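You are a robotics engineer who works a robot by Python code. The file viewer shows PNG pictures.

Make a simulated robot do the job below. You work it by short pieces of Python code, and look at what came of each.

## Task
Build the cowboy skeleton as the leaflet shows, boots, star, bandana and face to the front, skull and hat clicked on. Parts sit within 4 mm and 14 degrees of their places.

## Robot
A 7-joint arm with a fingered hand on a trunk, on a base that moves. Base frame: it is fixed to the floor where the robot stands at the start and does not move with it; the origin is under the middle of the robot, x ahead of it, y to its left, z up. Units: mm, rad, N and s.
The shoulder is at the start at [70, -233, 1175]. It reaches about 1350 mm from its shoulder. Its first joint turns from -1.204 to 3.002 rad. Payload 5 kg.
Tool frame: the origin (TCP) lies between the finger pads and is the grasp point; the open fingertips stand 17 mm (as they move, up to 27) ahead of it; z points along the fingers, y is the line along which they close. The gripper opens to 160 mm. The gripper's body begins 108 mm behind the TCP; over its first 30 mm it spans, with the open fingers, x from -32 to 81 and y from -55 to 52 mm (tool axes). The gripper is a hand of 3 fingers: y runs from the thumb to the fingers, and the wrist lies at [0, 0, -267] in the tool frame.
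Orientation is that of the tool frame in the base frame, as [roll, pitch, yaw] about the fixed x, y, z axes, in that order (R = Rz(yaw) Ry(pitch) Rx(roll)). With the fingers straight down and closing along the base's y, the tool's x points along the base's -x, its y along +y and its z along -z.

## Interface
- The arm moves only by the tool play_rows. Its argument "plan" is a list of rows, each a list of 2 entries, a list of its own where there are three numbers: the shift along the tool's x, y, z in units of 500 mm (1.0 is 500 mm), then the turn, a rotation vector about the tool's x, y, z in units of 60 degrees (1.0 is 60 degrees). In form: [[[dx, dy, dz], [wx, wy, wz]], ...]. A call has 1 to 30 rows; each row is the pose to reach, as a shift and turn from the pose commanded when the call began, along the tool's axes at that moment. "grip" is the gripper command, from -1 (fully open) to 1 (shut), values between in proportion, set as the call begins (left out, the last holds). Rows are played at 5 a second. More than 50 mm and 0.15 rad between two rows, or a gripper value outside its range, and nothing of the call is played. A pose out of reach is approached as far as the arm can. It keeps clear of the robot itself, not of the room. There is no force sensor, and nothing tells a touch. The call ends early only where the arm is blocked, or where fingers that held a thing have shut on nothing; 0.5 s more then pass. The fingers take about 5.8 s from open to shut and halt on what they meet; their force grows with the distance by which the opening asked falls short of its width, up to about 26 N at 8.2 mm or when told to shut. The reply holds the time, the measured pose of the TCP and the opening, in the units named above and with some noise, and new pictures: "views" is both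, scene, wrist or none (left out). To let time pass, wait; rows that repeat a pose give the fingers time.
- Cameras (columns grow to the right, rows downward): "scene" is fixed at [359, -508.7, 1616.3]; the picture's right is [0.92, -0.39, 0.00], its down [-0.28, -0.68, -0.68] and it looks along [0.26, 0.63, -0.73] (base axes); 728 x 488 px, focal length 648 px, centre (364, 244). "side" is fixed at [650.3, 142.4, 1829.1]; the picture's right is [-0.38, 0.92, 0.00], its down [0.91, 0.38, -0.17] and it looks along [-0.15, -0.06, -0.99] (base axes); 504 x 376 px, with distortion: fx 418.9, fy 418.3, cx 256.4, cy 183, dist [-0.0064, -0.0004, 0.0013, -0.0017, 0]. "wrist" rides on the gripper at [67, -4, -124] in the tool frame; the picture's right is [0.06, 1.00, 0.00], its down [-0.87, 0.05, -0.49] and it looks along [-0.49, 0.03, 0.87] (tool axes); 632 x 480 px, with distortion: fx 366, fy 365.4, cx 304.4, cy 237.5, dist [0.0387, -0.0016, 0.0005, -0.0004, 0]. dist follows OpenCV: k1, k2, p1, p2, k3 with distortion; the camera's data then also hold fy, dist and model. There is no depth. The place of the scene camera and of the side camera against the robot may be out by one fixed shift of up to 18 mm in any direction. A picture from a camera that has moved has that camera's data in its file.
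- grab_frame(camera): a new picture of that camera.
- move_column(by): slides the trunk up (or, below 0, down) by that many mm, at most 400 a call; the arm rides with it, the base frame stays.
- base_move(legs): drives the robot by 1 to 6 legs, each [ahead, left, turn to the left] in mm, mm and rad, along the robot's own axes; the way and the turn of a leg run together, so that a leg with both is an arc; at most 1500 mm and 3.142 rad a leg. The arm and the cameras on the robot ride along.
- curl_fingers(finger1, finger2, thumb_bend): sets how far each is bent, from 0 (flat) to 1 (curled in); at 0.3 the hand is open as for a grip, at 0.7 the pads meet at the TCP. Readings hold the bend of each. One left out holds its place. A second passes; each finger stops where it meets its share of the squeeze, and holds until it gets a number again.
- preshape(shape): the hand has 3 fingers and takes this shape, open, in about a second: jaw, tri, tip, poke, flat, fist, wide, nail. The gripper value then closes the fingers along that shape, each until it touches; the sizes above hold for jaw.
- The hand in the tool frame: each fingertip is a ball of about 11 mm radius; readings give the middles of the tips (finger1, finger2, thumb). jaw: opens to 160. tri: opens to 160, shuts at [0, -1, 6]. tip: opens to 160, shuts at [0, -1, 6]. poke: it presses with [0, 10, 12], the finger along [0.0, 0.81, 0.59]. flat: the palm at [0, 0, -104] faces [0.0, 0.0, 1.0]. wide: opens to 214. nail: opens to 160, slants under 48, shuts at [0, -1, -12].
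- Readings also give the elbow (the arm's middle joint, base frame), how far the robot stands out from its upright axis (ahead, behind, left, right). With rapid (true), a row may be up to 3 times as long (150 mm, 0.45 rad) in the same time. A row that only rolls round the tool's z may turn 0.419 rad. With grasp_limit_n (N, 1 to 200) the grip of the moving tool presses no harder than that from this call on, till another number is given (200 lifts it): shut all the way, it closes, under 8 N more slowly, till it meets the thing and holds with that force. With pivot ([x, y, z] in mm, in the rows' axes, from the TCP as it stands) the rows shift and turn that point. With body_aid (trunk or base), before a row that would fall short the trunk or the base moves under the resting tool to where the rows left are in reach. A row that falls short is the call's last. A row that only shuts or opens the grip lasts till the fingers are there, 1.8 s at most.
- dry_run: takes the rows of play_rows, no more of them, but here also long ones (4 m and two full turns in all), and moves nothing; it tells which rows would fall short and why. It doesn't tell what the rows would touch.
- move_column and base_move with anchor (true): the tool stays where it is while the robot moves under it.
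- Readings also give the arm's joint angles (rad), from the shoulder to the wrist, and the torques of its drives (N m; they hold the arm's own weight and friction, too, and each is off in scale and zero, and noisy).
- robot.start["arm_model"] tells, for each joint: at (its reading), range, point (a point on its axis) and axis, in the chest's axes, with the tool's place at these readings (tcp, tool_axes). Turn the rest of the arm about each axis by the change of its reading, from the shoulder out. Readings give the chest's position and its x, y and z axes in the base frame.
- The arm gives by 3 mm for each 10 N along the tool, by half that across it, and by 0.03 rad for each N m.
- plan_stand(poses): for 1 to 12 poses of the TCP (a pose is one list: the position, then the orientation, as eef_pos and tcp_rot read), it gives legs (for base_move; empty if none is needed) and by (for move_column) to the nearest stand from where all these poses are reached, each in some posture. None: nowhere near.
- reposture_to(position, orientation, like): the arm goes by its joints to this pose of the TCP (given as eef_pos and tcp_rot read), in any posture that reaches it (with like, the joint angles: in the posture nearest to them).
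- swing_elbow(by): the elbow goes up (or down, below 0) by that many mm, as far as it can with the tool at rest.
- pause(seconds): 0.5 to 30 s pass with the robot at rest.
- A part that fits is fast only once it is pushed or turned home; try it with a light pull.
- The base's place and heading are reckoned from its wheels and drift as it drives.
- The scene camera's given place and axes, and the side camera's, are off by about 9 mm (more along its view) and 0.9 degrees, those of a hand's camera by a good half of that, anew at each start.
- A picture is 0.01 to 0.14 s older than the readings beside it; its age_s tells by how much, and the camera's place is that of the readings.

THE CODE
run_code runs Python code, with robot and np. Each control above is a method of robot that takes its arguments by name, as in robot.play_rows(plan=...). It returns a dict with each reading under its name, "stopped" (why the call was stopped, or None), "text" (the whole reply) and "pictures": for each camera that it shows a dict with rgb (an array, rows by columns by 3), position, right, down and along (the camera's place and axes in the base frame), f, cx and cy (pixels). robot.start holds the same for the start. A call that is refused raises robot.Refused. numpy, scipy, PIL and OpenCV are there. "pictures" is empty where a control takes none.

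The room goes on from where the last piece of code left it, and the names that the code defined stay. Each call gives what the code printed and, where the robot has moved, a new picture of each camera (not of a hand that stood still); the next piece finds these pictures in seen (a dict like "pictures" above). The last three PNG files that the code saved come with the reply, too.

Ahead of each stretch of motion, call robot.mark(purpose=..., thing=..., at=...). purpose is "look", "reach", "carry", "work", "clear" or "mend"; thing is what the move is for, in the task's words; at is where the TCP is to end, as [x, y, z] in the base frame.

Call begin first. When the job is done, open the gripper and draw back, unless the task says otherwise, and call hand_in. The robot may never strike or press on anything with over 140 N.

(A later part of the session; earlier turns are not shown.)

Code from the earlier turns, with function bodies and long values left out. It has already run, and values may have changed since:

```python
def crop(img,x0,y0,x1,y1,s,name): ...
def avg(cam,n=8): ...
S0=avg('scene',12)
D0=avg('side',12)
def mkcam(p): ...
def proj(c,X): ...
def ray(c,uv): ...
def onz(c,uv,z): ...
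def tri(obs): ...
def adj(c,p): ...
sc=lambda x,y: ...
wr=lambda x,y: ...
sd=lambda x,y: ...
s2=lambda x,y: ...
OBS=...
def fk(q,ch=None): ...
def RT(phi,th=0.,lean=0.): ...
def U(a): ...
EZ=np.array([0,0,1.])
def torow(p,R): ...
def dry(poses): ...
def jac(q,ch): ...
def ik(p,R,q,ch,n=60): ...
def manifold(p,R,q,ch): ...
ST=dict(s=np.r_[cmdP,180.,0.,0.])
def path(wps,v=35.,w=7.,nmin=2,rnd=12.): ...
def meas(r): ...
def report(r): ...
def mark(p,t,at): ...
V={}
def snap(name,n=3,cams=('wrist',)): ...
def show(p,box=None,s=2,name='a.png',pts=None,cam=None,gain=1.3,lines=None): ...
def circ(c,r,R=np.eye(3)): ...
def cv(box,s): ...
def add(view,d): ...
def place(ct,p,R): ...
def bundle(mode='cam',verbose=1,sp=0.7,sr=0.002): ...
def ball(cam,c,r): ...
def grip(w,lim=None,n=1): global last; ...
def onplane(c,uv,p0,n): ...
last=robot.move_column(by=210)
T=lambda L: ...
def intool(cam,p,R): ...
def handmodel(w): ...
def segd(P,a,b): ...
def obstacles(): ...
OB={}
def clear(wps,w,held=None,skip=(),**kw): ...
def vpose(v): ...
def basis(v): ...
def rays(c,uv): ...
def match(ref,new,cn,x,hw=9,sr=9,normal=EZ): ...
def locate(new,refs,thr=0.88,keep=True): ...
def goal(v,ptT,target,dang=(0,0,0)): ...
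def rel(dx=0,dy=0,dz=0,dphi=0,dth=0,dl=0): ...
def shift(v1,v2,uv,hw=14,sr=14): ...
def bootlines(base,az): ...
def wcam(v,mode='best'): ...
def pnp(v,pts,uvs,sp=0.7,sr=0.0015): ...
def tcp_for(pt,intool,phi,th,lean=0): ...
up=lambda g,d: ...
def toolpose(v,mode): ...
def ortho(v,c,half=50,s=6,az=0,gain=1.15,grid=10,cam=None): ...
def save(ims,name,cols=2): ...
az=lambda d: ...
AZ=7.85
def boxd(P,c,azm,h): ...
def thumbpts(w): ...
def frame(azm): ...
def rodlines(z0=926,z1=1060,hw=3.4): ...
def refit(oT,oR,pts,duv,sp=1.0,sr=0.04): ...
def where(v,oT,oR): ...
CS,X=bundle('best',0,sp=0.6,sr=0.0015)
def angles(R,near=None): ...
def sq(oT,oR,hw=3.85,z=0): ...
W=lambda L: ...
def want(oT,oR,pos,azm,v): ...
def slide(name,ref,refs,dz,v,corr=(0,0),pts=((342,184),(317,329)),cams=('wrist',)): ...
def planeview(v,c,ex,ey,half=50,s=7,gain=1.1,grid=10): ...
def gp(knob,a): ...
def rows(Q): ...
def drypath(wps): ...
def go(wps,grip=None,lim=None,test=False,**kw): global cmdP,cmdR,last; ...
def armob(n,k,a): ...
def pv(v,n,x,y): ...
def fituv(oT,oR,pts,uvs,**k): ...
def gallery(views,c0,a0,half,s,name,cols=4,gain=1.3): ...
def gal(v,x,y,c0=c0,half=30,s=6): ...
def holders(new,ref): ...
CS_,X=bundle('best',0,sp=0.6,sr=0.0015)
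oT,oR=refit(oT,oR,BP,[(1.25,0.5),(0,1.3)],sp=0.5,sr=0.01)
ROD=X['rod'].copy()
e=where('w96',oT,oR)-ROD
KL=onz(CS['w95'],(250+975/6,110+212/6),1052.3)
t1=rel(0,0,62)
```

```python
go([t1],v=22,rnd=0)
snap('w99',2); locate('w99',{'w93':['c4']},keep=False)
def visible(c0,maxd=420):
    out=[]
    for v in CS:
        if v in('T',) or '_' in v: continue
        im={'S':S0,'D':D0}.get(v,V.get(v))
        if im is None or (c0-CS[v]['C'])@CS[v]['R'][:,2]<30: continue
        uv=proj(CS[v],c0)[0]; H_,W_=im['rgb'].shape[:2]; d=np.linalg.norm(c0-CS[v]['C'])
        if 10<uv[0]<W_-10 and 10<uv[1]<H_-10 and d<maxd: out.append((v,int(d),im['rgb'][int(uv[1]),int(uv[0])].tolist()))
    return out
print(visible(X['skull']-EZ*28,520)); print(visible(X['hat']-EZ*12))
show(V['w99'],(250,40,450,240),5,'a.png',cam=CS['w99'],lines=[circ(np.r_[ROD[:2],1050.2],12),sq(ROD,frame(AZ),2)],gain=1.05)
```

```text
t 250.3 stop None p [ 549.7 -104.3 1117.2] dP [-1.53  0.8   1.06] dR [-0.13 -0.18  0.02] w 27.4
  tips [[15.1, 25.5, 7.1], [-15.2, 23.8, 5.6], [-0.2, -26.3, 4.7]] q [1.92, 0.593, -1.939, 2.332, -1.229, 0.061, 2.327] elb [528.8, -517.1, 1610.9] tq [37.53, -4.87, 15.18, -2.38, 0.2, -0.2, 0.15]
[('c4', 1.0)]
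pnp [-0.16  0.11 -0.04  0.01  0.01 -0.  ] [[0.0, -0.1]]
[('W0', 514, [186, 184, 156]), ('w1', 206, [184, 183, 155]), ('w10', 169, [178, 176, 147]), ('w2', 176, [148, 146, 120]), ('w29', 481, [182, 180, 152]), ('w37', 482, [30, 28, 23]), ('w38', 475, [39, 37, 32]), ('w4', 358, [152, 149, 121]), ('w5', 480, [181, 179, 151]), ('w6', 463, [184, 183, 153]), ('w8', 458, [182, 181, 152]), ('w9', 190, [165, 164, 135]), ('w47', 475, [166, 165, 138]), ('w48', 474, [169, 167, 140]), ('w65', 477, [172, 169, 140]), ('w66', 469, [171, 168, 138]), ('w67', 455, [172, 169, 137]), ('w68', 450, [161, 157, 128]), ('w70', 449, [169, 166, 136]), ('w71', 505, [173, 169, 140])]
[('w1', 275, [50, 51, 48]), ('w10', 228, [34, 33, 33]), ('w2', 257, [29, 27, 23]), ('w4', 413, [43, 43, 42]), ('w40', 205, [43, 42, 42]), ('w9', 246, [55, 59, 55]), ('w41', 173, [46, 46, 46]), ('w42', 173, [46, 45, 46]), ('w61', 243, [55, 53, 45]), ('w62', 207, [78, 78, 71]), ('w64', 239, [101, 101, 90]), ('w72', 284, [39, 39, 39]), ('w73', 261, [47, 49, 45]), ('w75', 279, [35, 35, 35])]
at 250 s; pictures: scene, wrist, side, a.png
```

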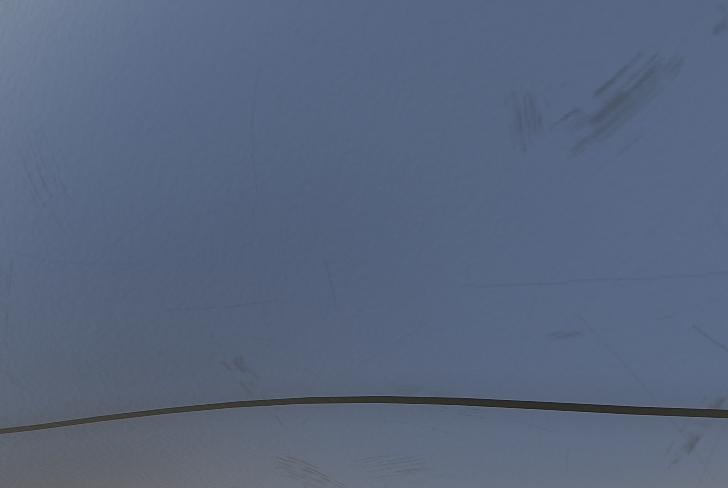

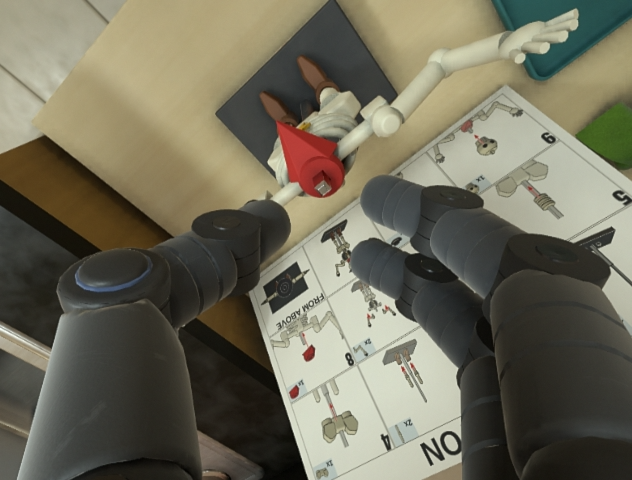

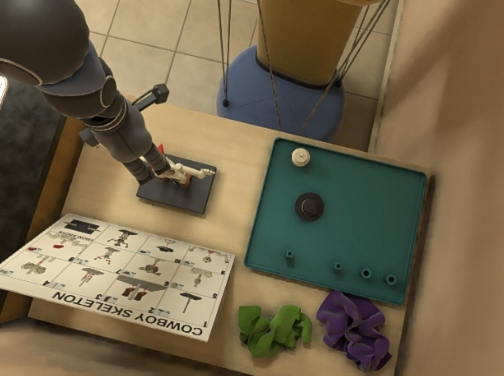

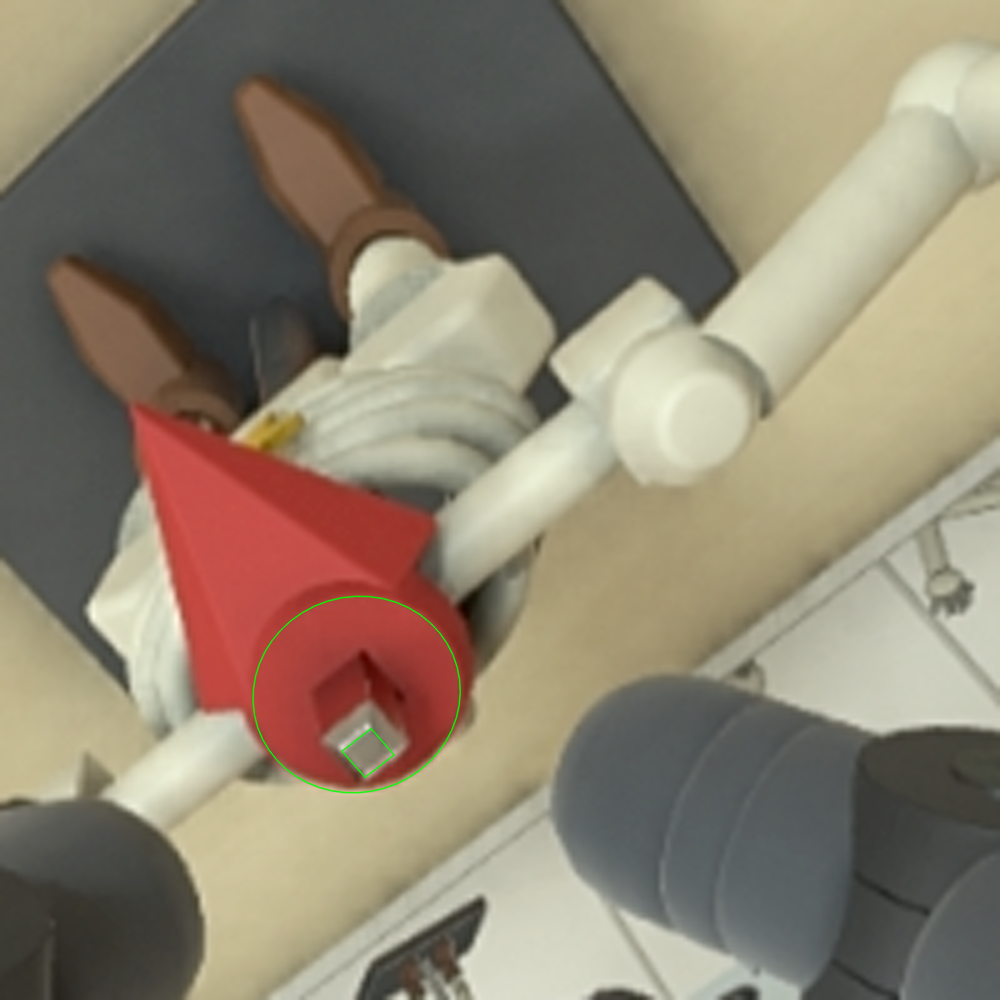

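```python
cS=X['skull']-EZ*28; print(X['skull'],X['hat'])
gallery(['w1','w2','w9','w10','w4','w8','w48','w68'],cS,265,36,5,'a.png',4,gain=1.15)
cH=X['hat']-EZ*10
gallery(['w40','w41','w72','w75','w4','w1'],cH,0,48,5,'b.png',3,gain=2.2)
```

```text
[382.96 154.58 859.2 ] [484.23 221.37 826.59]
at 250 s; pictures: a.png, b.png
```

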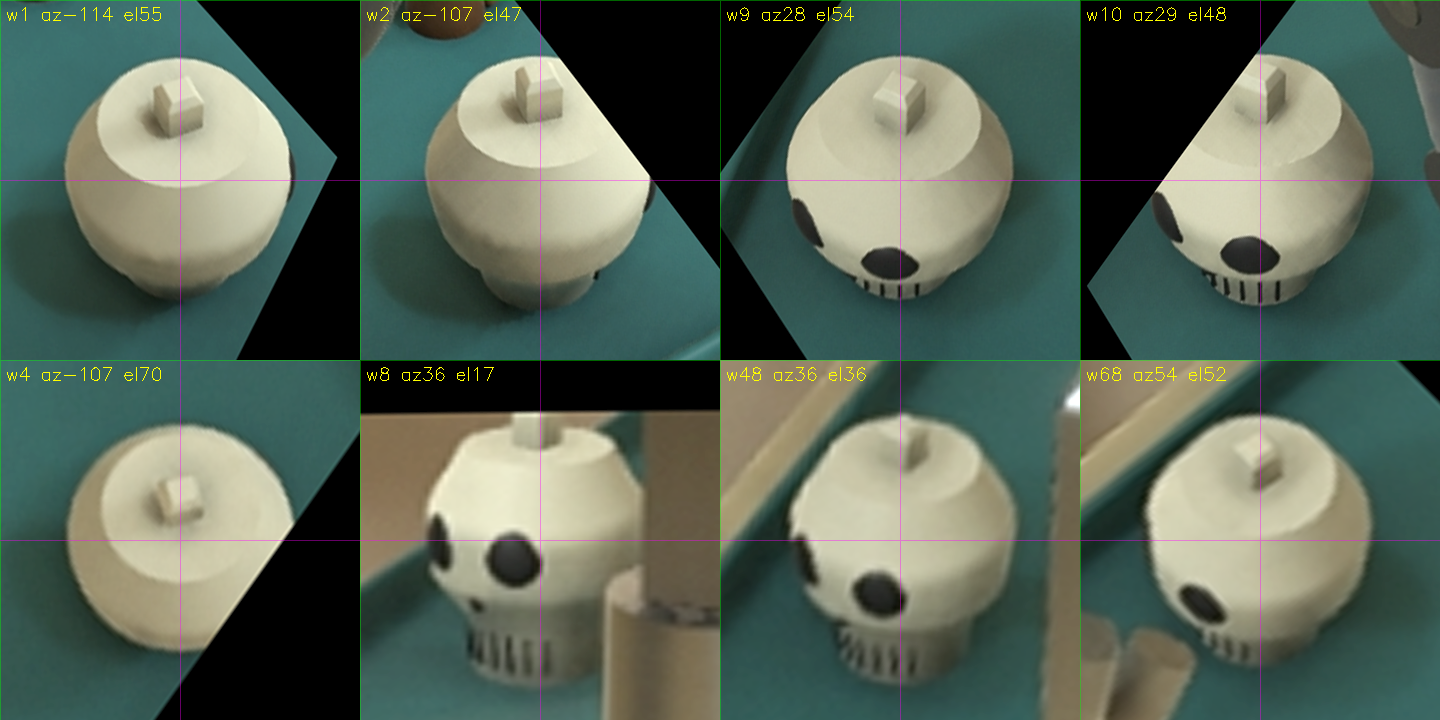

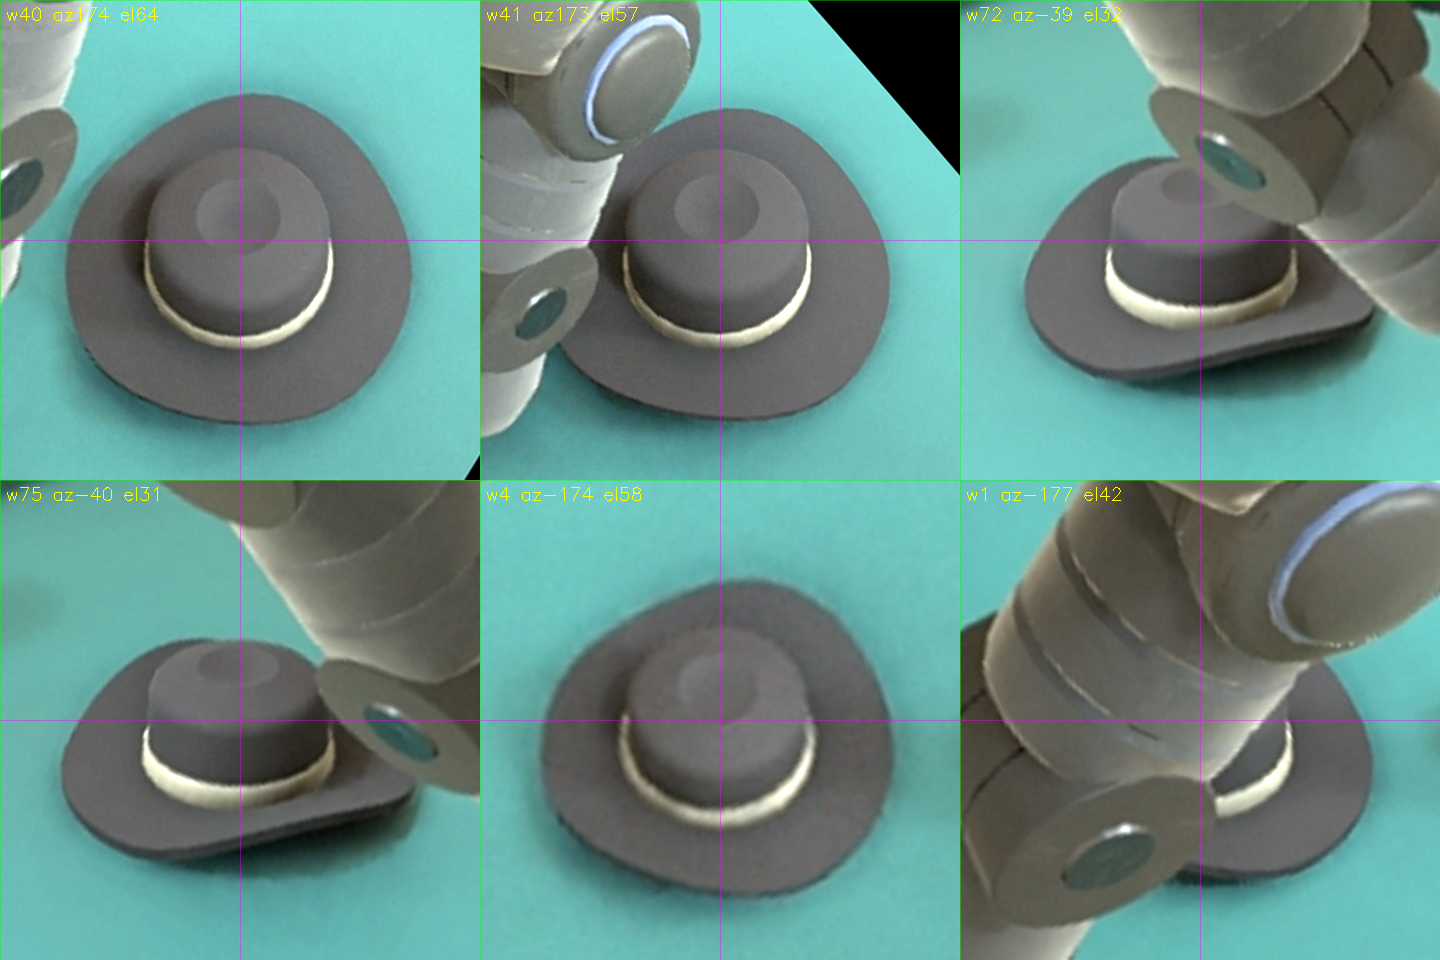

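```python
G=lambda v,x,y:gal(v,x,y,cS,36,5)
top=tri([G('w1',178,122),G('w9',899,117),G('w4',181,503),G('w2',540,111)]); print('top disc',top)
e1=tri([G('w9',890,263),G('w10',1250,255),G('w8',514,559),G('w48',879,594),G('w68',1202,604)])
e2=tri([G('w9',808,224),G('w10',1168,217),G('w8',439,542),G('w48',806,562)])
print(e1-top,e2-top,az(e1-e2)-90+360,az((e1+e2)/2-top)%360)
ims=[ortho(v,np.r_[top[:2],856.5],half=12,s=20,az=263,grid=0,gain=1.1) for v in ['w1','w9','w4']]
save(ims,'a.png',3)
ims=[]
for v in ['w8','w48','w2']:
    d=top-CS[v]['C']; ex=np.cross(d,EZ); ex/=np.linalg.norm(ex)
    ims.append(planeview(v,np.r_[top[:2],830],ex,EZ,half=35,s=7,grid=5))
save(ims,'b.png',3)
```

```text
top disc [382.93 154.67 850.46]
[  6.87 -20.04 -16.48] [-11.07 -18.24 -16.82] 264.2677728413397 263.7488277454421
at 250 s; pictures: a.png, b.png
```

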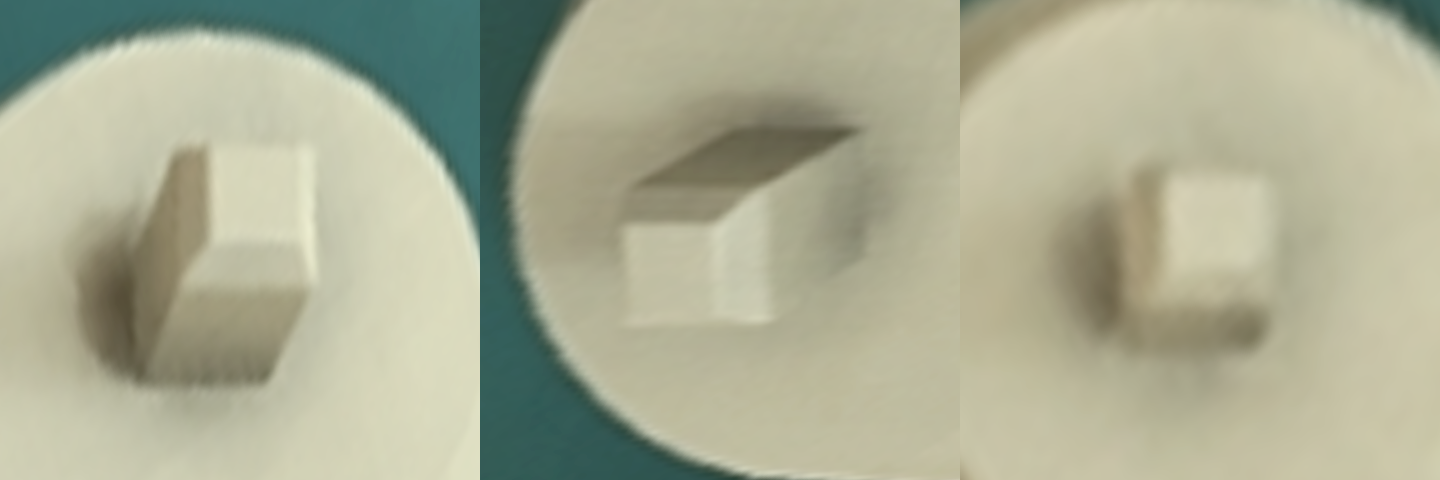

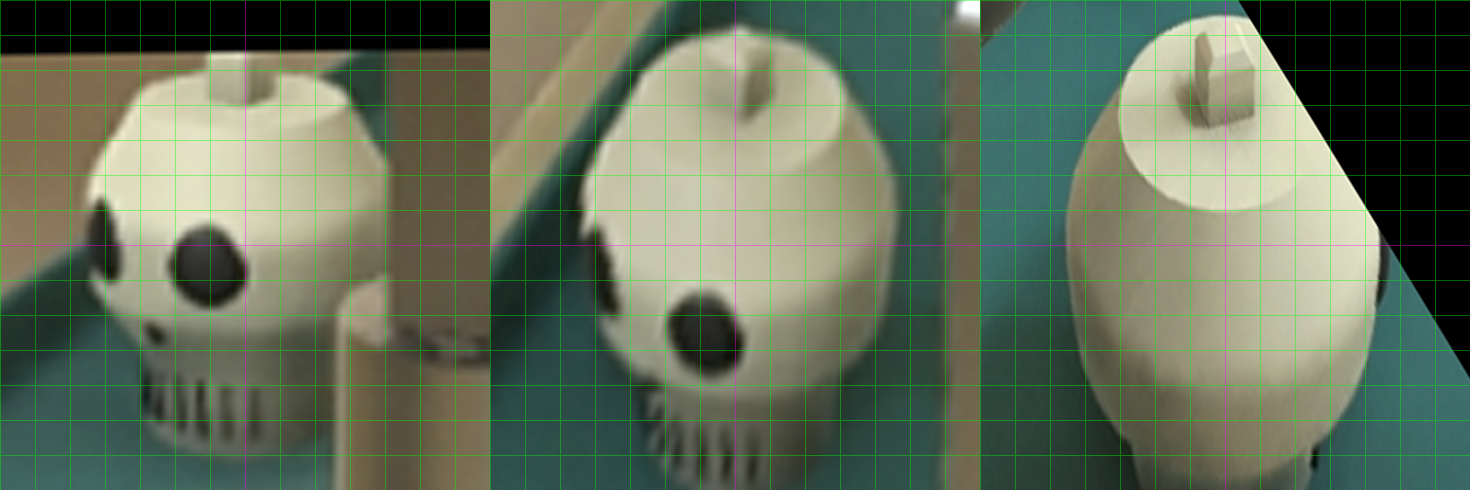

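```python
SK=top.copy(); AS=263.5
ST_=np.array([0,2.6,5.8])
g=tcp_for(SK-EZ*17,ST_,236,10,0); hov=up(g,52)
pl=tcp_for(np.r_[ROD[:2],1050.2+29],ST_,236-75.65,10,0)
OB['band']=(np.r_[ROD[:2],1042],np.r_[ROD[:2]+U(187.85)[:2]*25,1040],12)
OB['skullT']=(SK-EZ*14,SK-EZ*24,23); OB['hatT']=(X['hat']-EZ*16,X['hat']-EZ*30,30)
wp=[np.r_[490,-70,1125,152,1,-2],np.r_[420,70,1040,195,7,0],np.r_[hov[0],hov[1]-8,925,232,10,0],hov]
clear(wp+[g],66,v=35,rnd=18)
if drypath(wp+[g,up(g,60),np.r_[430,50,1100,200,10,0],up(pl,60),pl]):
    mark('reach','skull',g); go(wp,grip=66,v=35,rnd=18)
    snap('w100',3,cams=('wrist','scene','side')); CS['w100']=wcam('w100')
    def skullL(T,R): return [circ(T,15.5,R),circ(T-R[:,2]*12,22.3,R),sq(T,R,2.4,8.8),sq(T,R,3.25,0),circ(T-R[:,2]*46,13,R)]
    show(V['w100'],(240,100,420,280),5,'a.png',cam=CS['w100'],lines=skullL(SK,frame(AS)),pts=[e1,e2],gain=1.1)
    show(V['w100_S'],(290,180,480,480),4,'b.png',gain=1.3)
```

```text
{'aLf': (np.float64(28.7), 0.22, [-15.0, 44.0, 6.0]), 'aLh': (np.float64(21.4), 0.21, [-15.0, 44.0, 6.0]), 'aLh2': (np.float64(27.6), 0.24, [-15.0, 44.0, 6.0]), 'skullT': (np.float64(10.3), 0.93, [15.0, 44.0, 6.0])}
29 every row is in reach
t 254.9 stop None p [384.1 152.4 891.3] dP [-0.12 -0.28  1.73] dR [-0.14  0.05 -0.17] w 65.2
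  tips [[14.9, 43.2, 5.7], [-14.6, 42.6, 6.6], [-0.4, -44.7, 4.8]] q [1.553, -0.061, -2.101, 2.218, -1.086, -0.49, 1.215] elb [627.4, -165.2, 1424.3] tq [36.97, -0.58, 13.97, 5.25, 0.29, -0.39, 0.16]
at 255 s; pictures: scene, wrist, side, a.png, b.png
```

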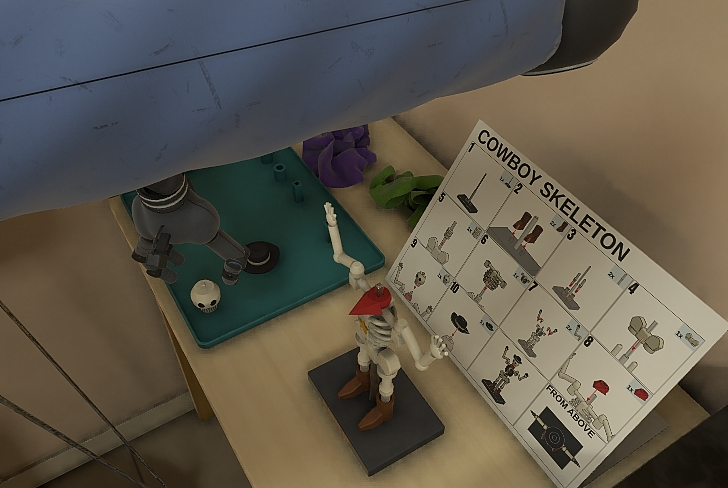

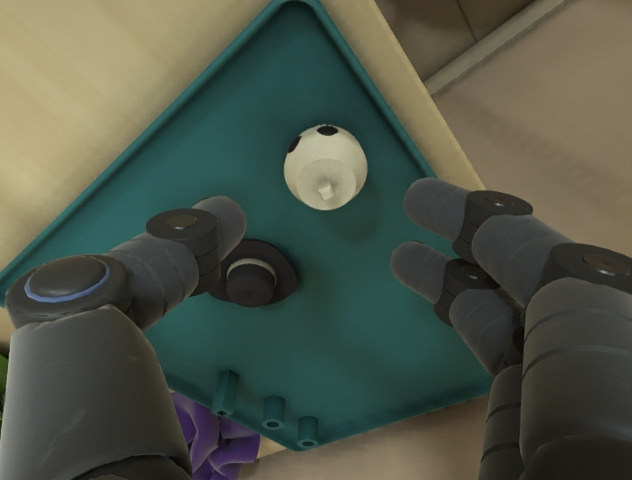

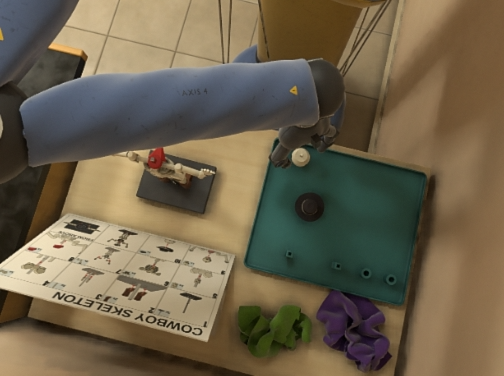

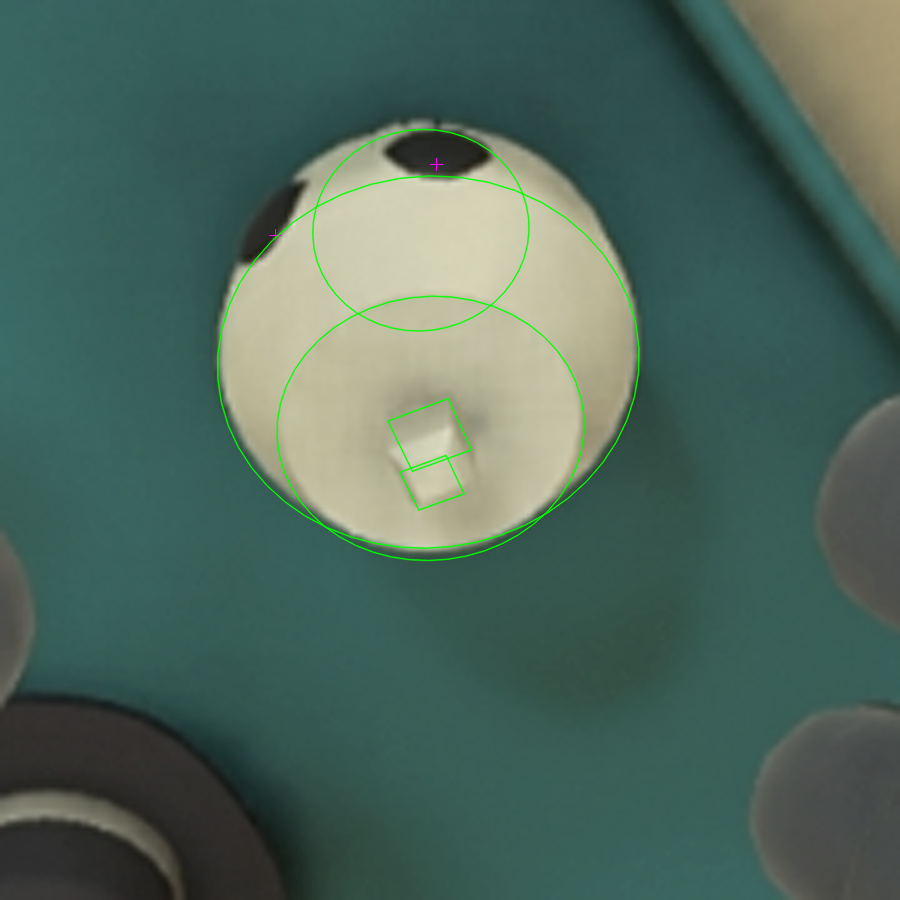

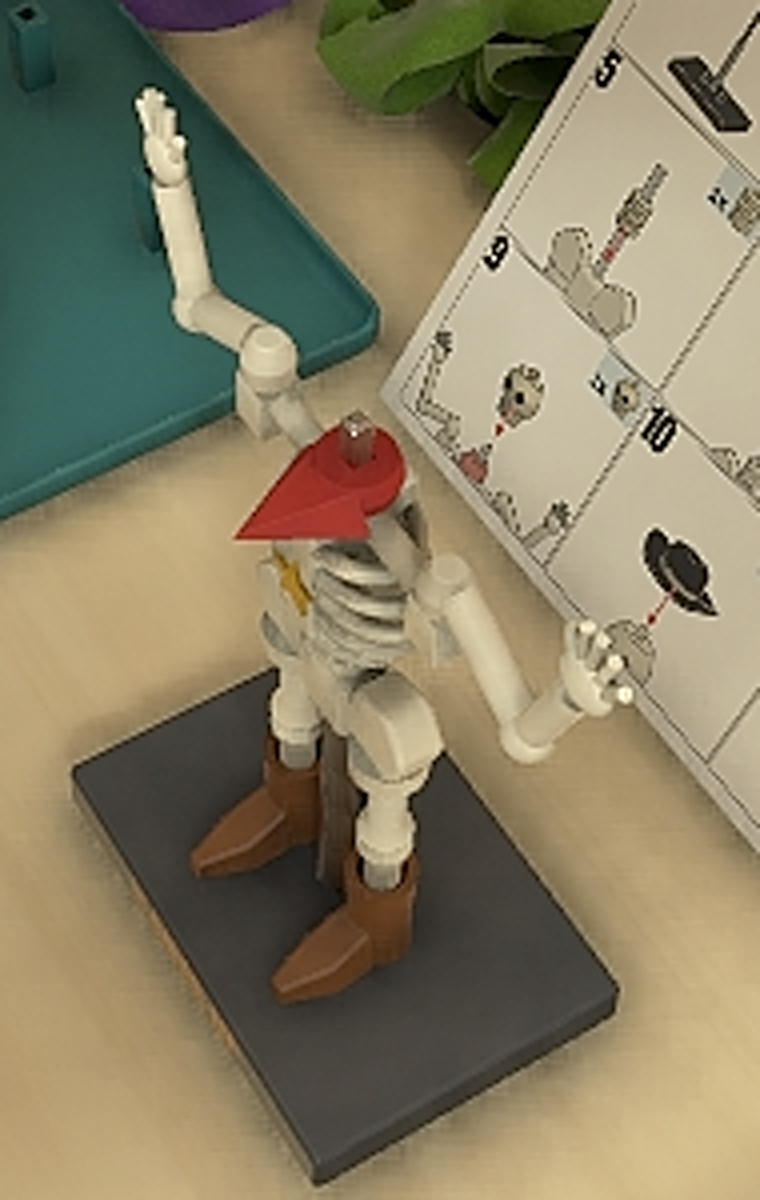

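```python
c=cv((240,100),5); add('w100',{'skull':c(433,482),'hB':(308,443.5),'hA':(272,425.5)})
CS_,X=bundle('best',0,sp=0.6,sr=0.0015); CS.update(CS_)
for n in ['skull','hA','hB']: print(n,X[n],[(k,(proj(CS[k],X[n])[0]-uv).round(1).tolist()) for k,uv in OBS[n].items()][-5:])
SK=X['skull']-EZ*8.8
g=goal('w100',ST_,SK-EZ*19); print(g-ST['s'])
if drypath([g]):
    go([g],v=14,rnd=0)
    snap('w101',3,cams=('wrist','scene')); locate('w101',{'w100':['skull','hA','hB','hat']})
    pp,RR=vpose('w101'); print((SK-EZ*19-pp)@RR,[((t-SK)).round(1) for t in W(last['fingertips'])])
    def skullL(T,R): return [circ(T,15.5,R),circ(T-R[:,2]*14,22.3,R),sq(T,R,2.4,8.8),sq(T,R,3.25,0),circ(T-R[:,2]*46,13,R)]
    show(V['w101'],(240,140,420,330),5,'a.png',cam=CS['w101'],lines=skullL(SK,frame(AS)),gain=1.1)
    show(V['w101'],(240,140,420,330),5,'b.png',gain=1.1)
```

```text
best cost 99.82344147532837
skull [382.88 154.62 859.16] [('w4', [0.0, 0.0]), ('w5', [-0.1, -0.1]), ('w9', [-0.1, -0.1]), ('w10', [0.0, -0.0]), ('w100', [-0.2, 0.0])]
hA [580.11 399.55 831.01] [('w62', [0.2, 0.2]), ('w83', [0.0, 0.1]), ('w87', [-0.1, -0.1]), ('w88', [-0.1, 0.0]), ('w100', [0.7, -0.5])]
hB [570.94 458.82 830.85] [('w83', [-0.1, -0.4]), ('w87', [0.3, 0.1]), ('w88', [0.3, 0.1]), ('w89', [0.3, -0.0]), ('w100', [-0.3, 0.5])]
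[  0.18  -0.38 -54.19   0.     0.     0.  ]
4 every row is in reach
t 256.5 stop None p [384.4 152.8 837.1] dP [-0.    0.51  1.71] dR [-0.23  0.12 -0.17] w 65.3
  tips [[14.9, 43.2, 5.7], [-14.6, 42.6, 6.6], [-0.4, -44.7, 4.8]] q [1.47, -0.052, -2.159, 2.149, -1.044, -0.553, 1.129] elb [623.2, -173.3, 1375.0] tq [35.83, -1.98, 13.32, 4.62, 0.39, -0.5, 0.26]
[('skull', 0.85), ('hA', 0.0), ('hB', 0.0), ('hat', 0.57)]
[0.22 2.76 5.62] [array([-41.6,  10.8, -21.6]), array([-24.7,  34.6, -17.5]), array([ 39.5, -26.3, -18.1])]
at 257 s; pictures: scene, wrist, side, a.png, b.png
```

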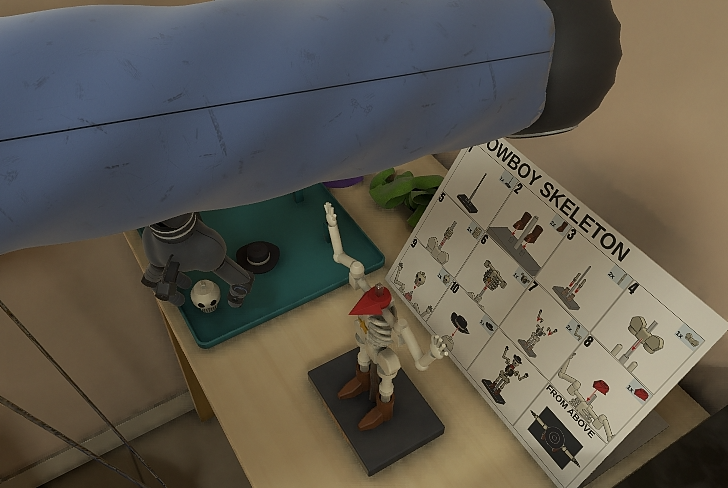

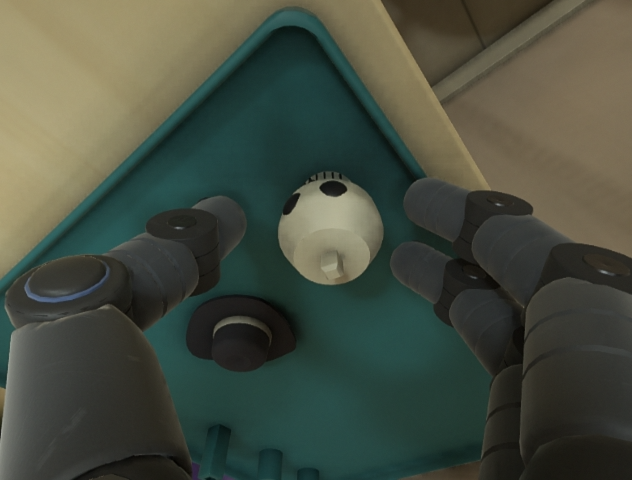

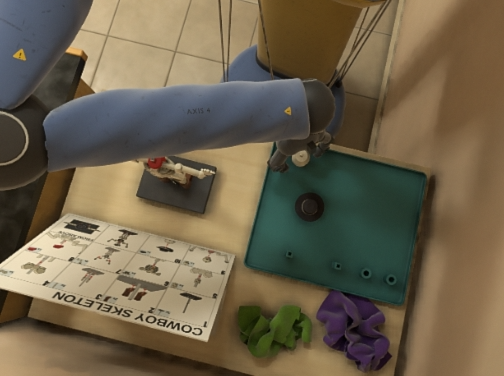

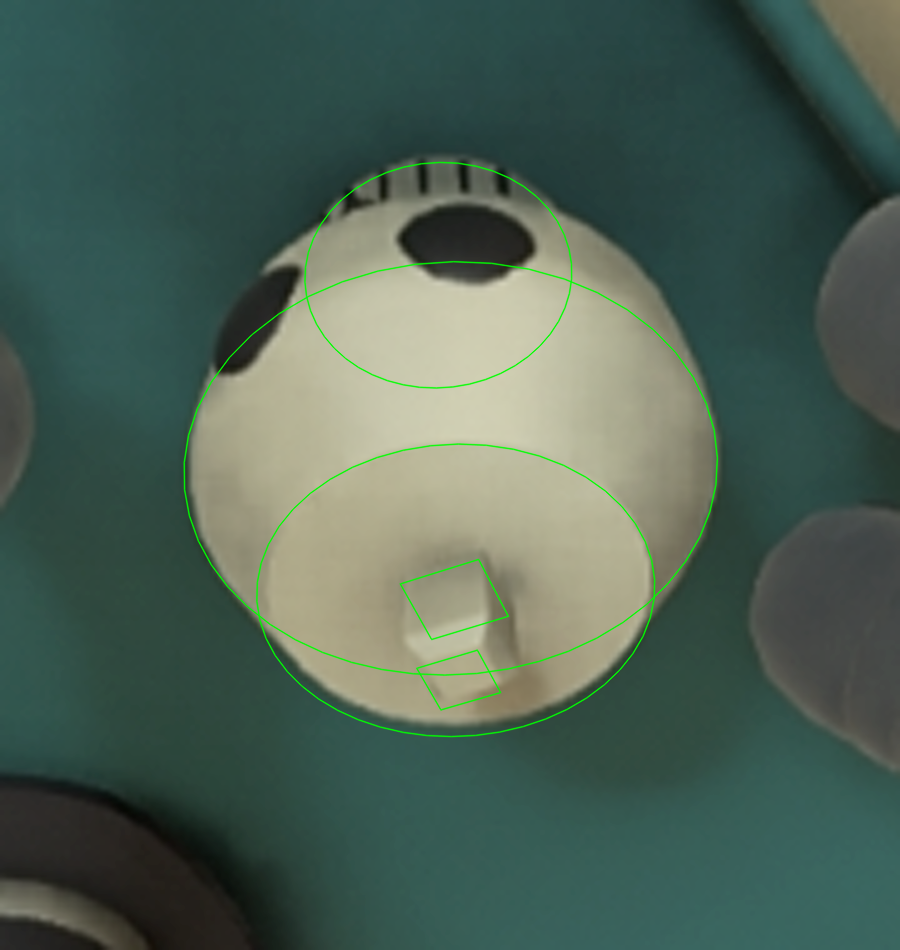

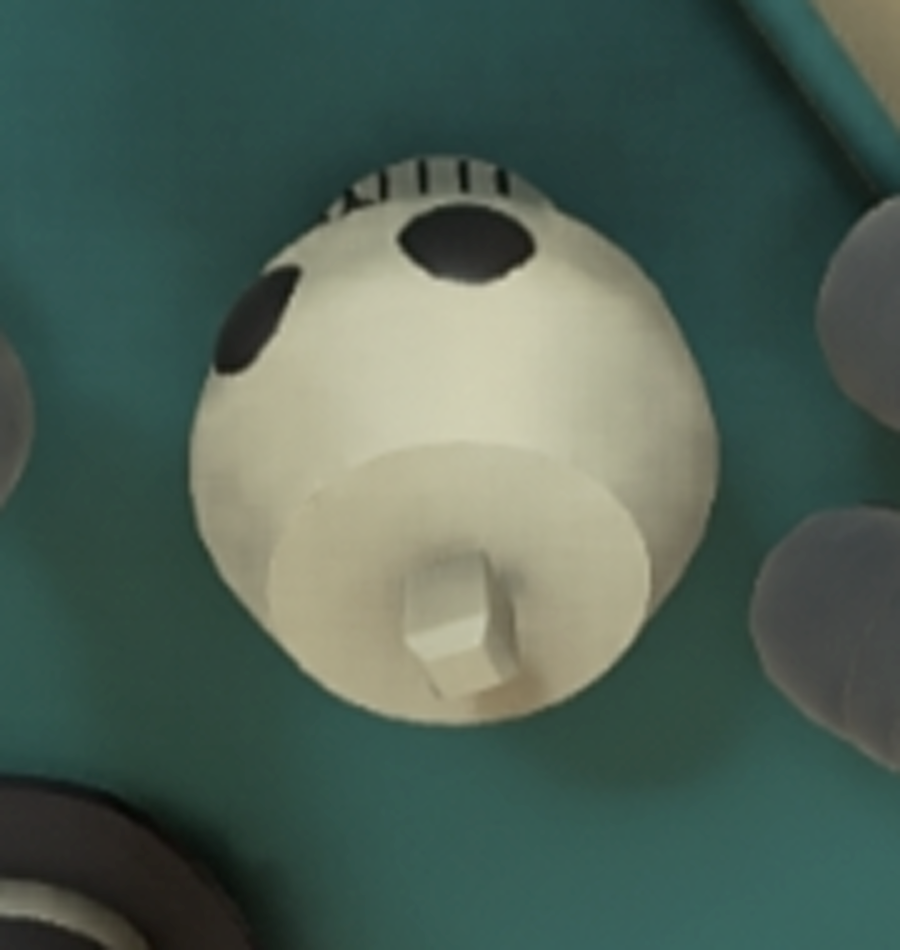

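```python
c=cv((240,140),5); add('w101',{'skull':c(461,670)})
CS_,X=bundle('best',0,sp=0.6,sr=0.0015); CS.update(CS_)
SK=X['skull']-EZ*8.8; pp,RR=vpose('w101'); oT=(SK-pp)@RR; oR=RR.T@frame(AS); print(SK,oT,pp-ST['s'][:3])
grip(0,20,n=2)
snap('w102',3,cams=('wrist','scene'))
SP=[(332,268),(333.3,188.6),(291.5,204)]
print([shift('w101','w102',q,hw=13) for q in SP+[(240,325)]])
show(V['w102'],(240,140,420,330),5,'a.png',cam=CS['T'],lines=skullL(oT,oR),gain=1.1)
```

```text
best cost 100.46712396075361
[382.84 154.6  850.29] [ -2.44   2.89 -12.7 ] [0.7  0.47 1.98]
t 258.3 stop None p [384.  152.4 837.6] dP [-0.4   0.11  2.21] dR [-0.2  -0.04 -0.19] w 35.1
  tips [[14.9, 28.7, 6.2], [-14.6, 28.4, 5.8], [-0.6, -27.3, 3.1]] q [1.468, -0.052, -2.159, 2.147, -1.044, -0.555, 1.129] elb [627.0, -174.5, 1374.1] tq [36.24, -2.12, 14.77, 5.44, 0.44, -0.29, 0.18]
  bend [0.61, 0.61, 0.61]
[(array([1.5 , 1.75]), 0.98), (array([0.75, 1.  ]), 0.98), (array([0.25, 1.25]), 0.99), (array([0.25, 0.75]), 0.99)]
at 258 s; pictures: scene, wrist, side, a.png
```

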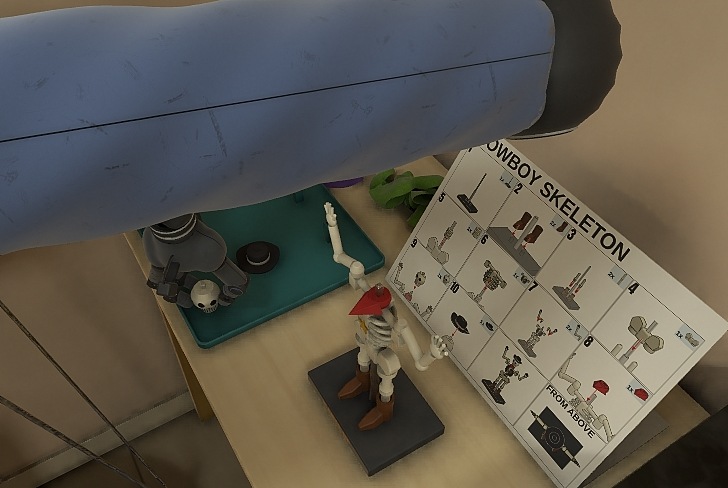

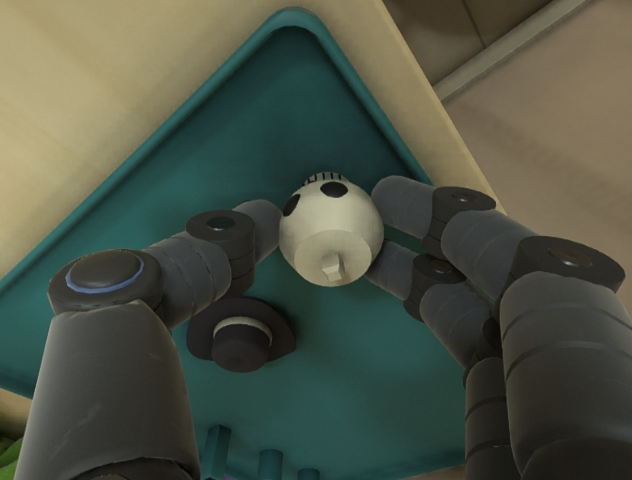

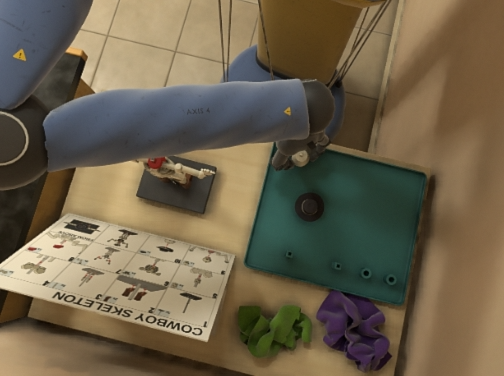

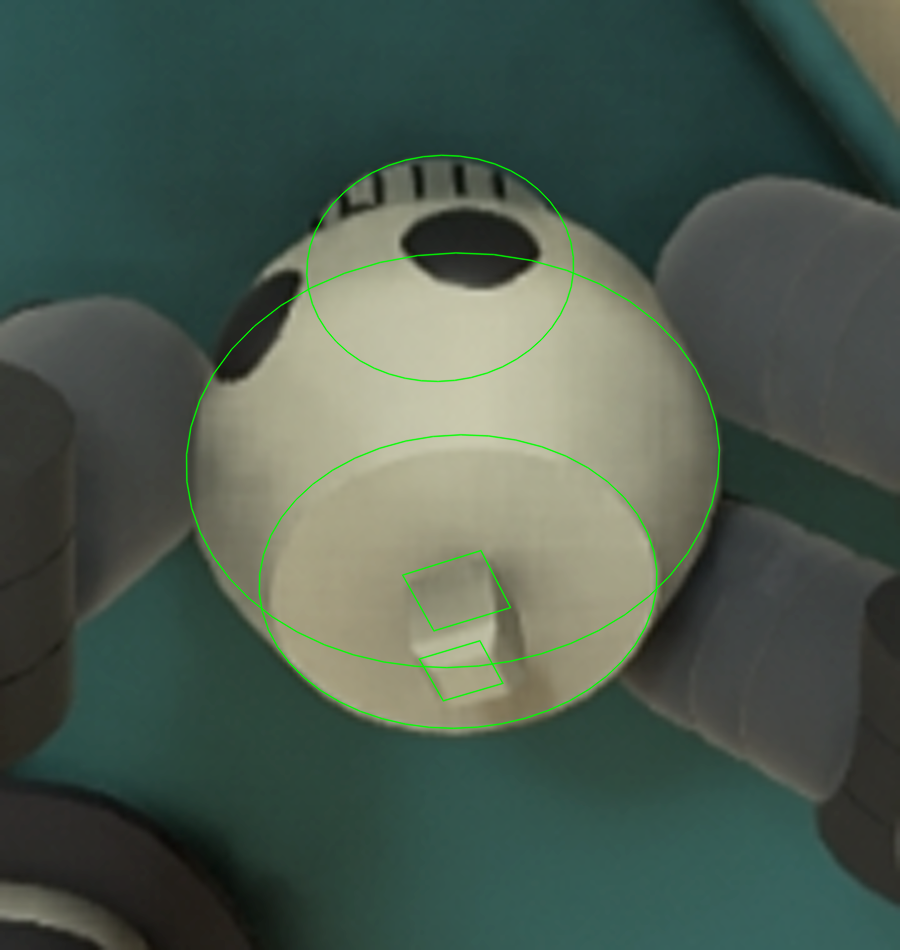

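```python
pl=want(oT,oR,np.r_[ROD[:2],1050.2+45.6],187.85,'w101'); print(pl)
hov=tcp_for(ROD,[17,3,52],*pl[3:])
wp=[rel(2,-4,60,-2),np.r_[420,60,1050,200,10,0],np.r_[485,-70,1132,168,10,0],np.r_[hov[0]-12,hov[1]+2,hov[2]+10,pl[3:]],hov]
held=np.array([np.r_[oT+oR@np.array(p),r] for p,r in [((0,0,-17),23),((0,0,-36),16)]])
OB.pop('skullT'); clear(wp,35,held=held,v=35,rnd=18)
if drypath(wp+[pl]):
    mark('carry','skull',pl); go(wp,v=35,rnd=18)
    snap('w103',3,cams=('wrist','scene','side')); locate('w103',{'w99':['c4','c1']},keep=False); print([shift('w101','w103',q,hw=h) for q,h in zip(SP,(13,10,7))])
    pp,RR=vpose('w103')
    show(V['w103'],(250,100,410,300),6,'a.png',cam=CS['w103'],lines=[W(l) for l in skullL(oT,oR)]+[sq(ROD,frame(AZ),2)],gain=1.05)
    show(V['w103'],(250,100,410,300),6,'b.png',gain=1.05)
    show(V['w101'],(250,100,410,300),6,'c.png',gain=1.25)
```

```text
[ 551.29 -104.71 1080.89  160.35   10.     -0.  ]
{'rod': (np.float64(9.8), 0.99, [4.0, 3.0, 23.0]), 'band': (np.float64(27.0), 0.99, [4.0, 3.0, 23.0])}
15 every row is in reach
t 262.8 stop None p [ 557.  -107.5 1121.9] dP [-2.16 -0.77  2.4 ] dR [-0.06 -0.07 -0.21] w 35.2
  tips [[14.9, 28.7, 6.2], [-14.6, 28.4, 5.8], [-0.6, -27.3, 3.1]] q [2.032, 0.476, -2.051, 2.382, -1.21, -0.047, 2.173] elb [541.1, -459.5, 1667.0] tq [38.09, -3.8, 13.81, -3.17, -0.15, -0.31, 0.2]
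[('c4', 1.0), ('c1', 0.0)]
pnp [ 0.21  0.11 -0.01  0.01 -0.02  0.  ] [[0.1, 0.0]]
[(array([1.25, 2.5 ]), 0.81), (array([1.  , 1.25]), 0.96), (array([0.25, 2.5 ]), 0.88)]
at 263 s; pictures: scene, wrist, side, a.png, b.png, c.png
```

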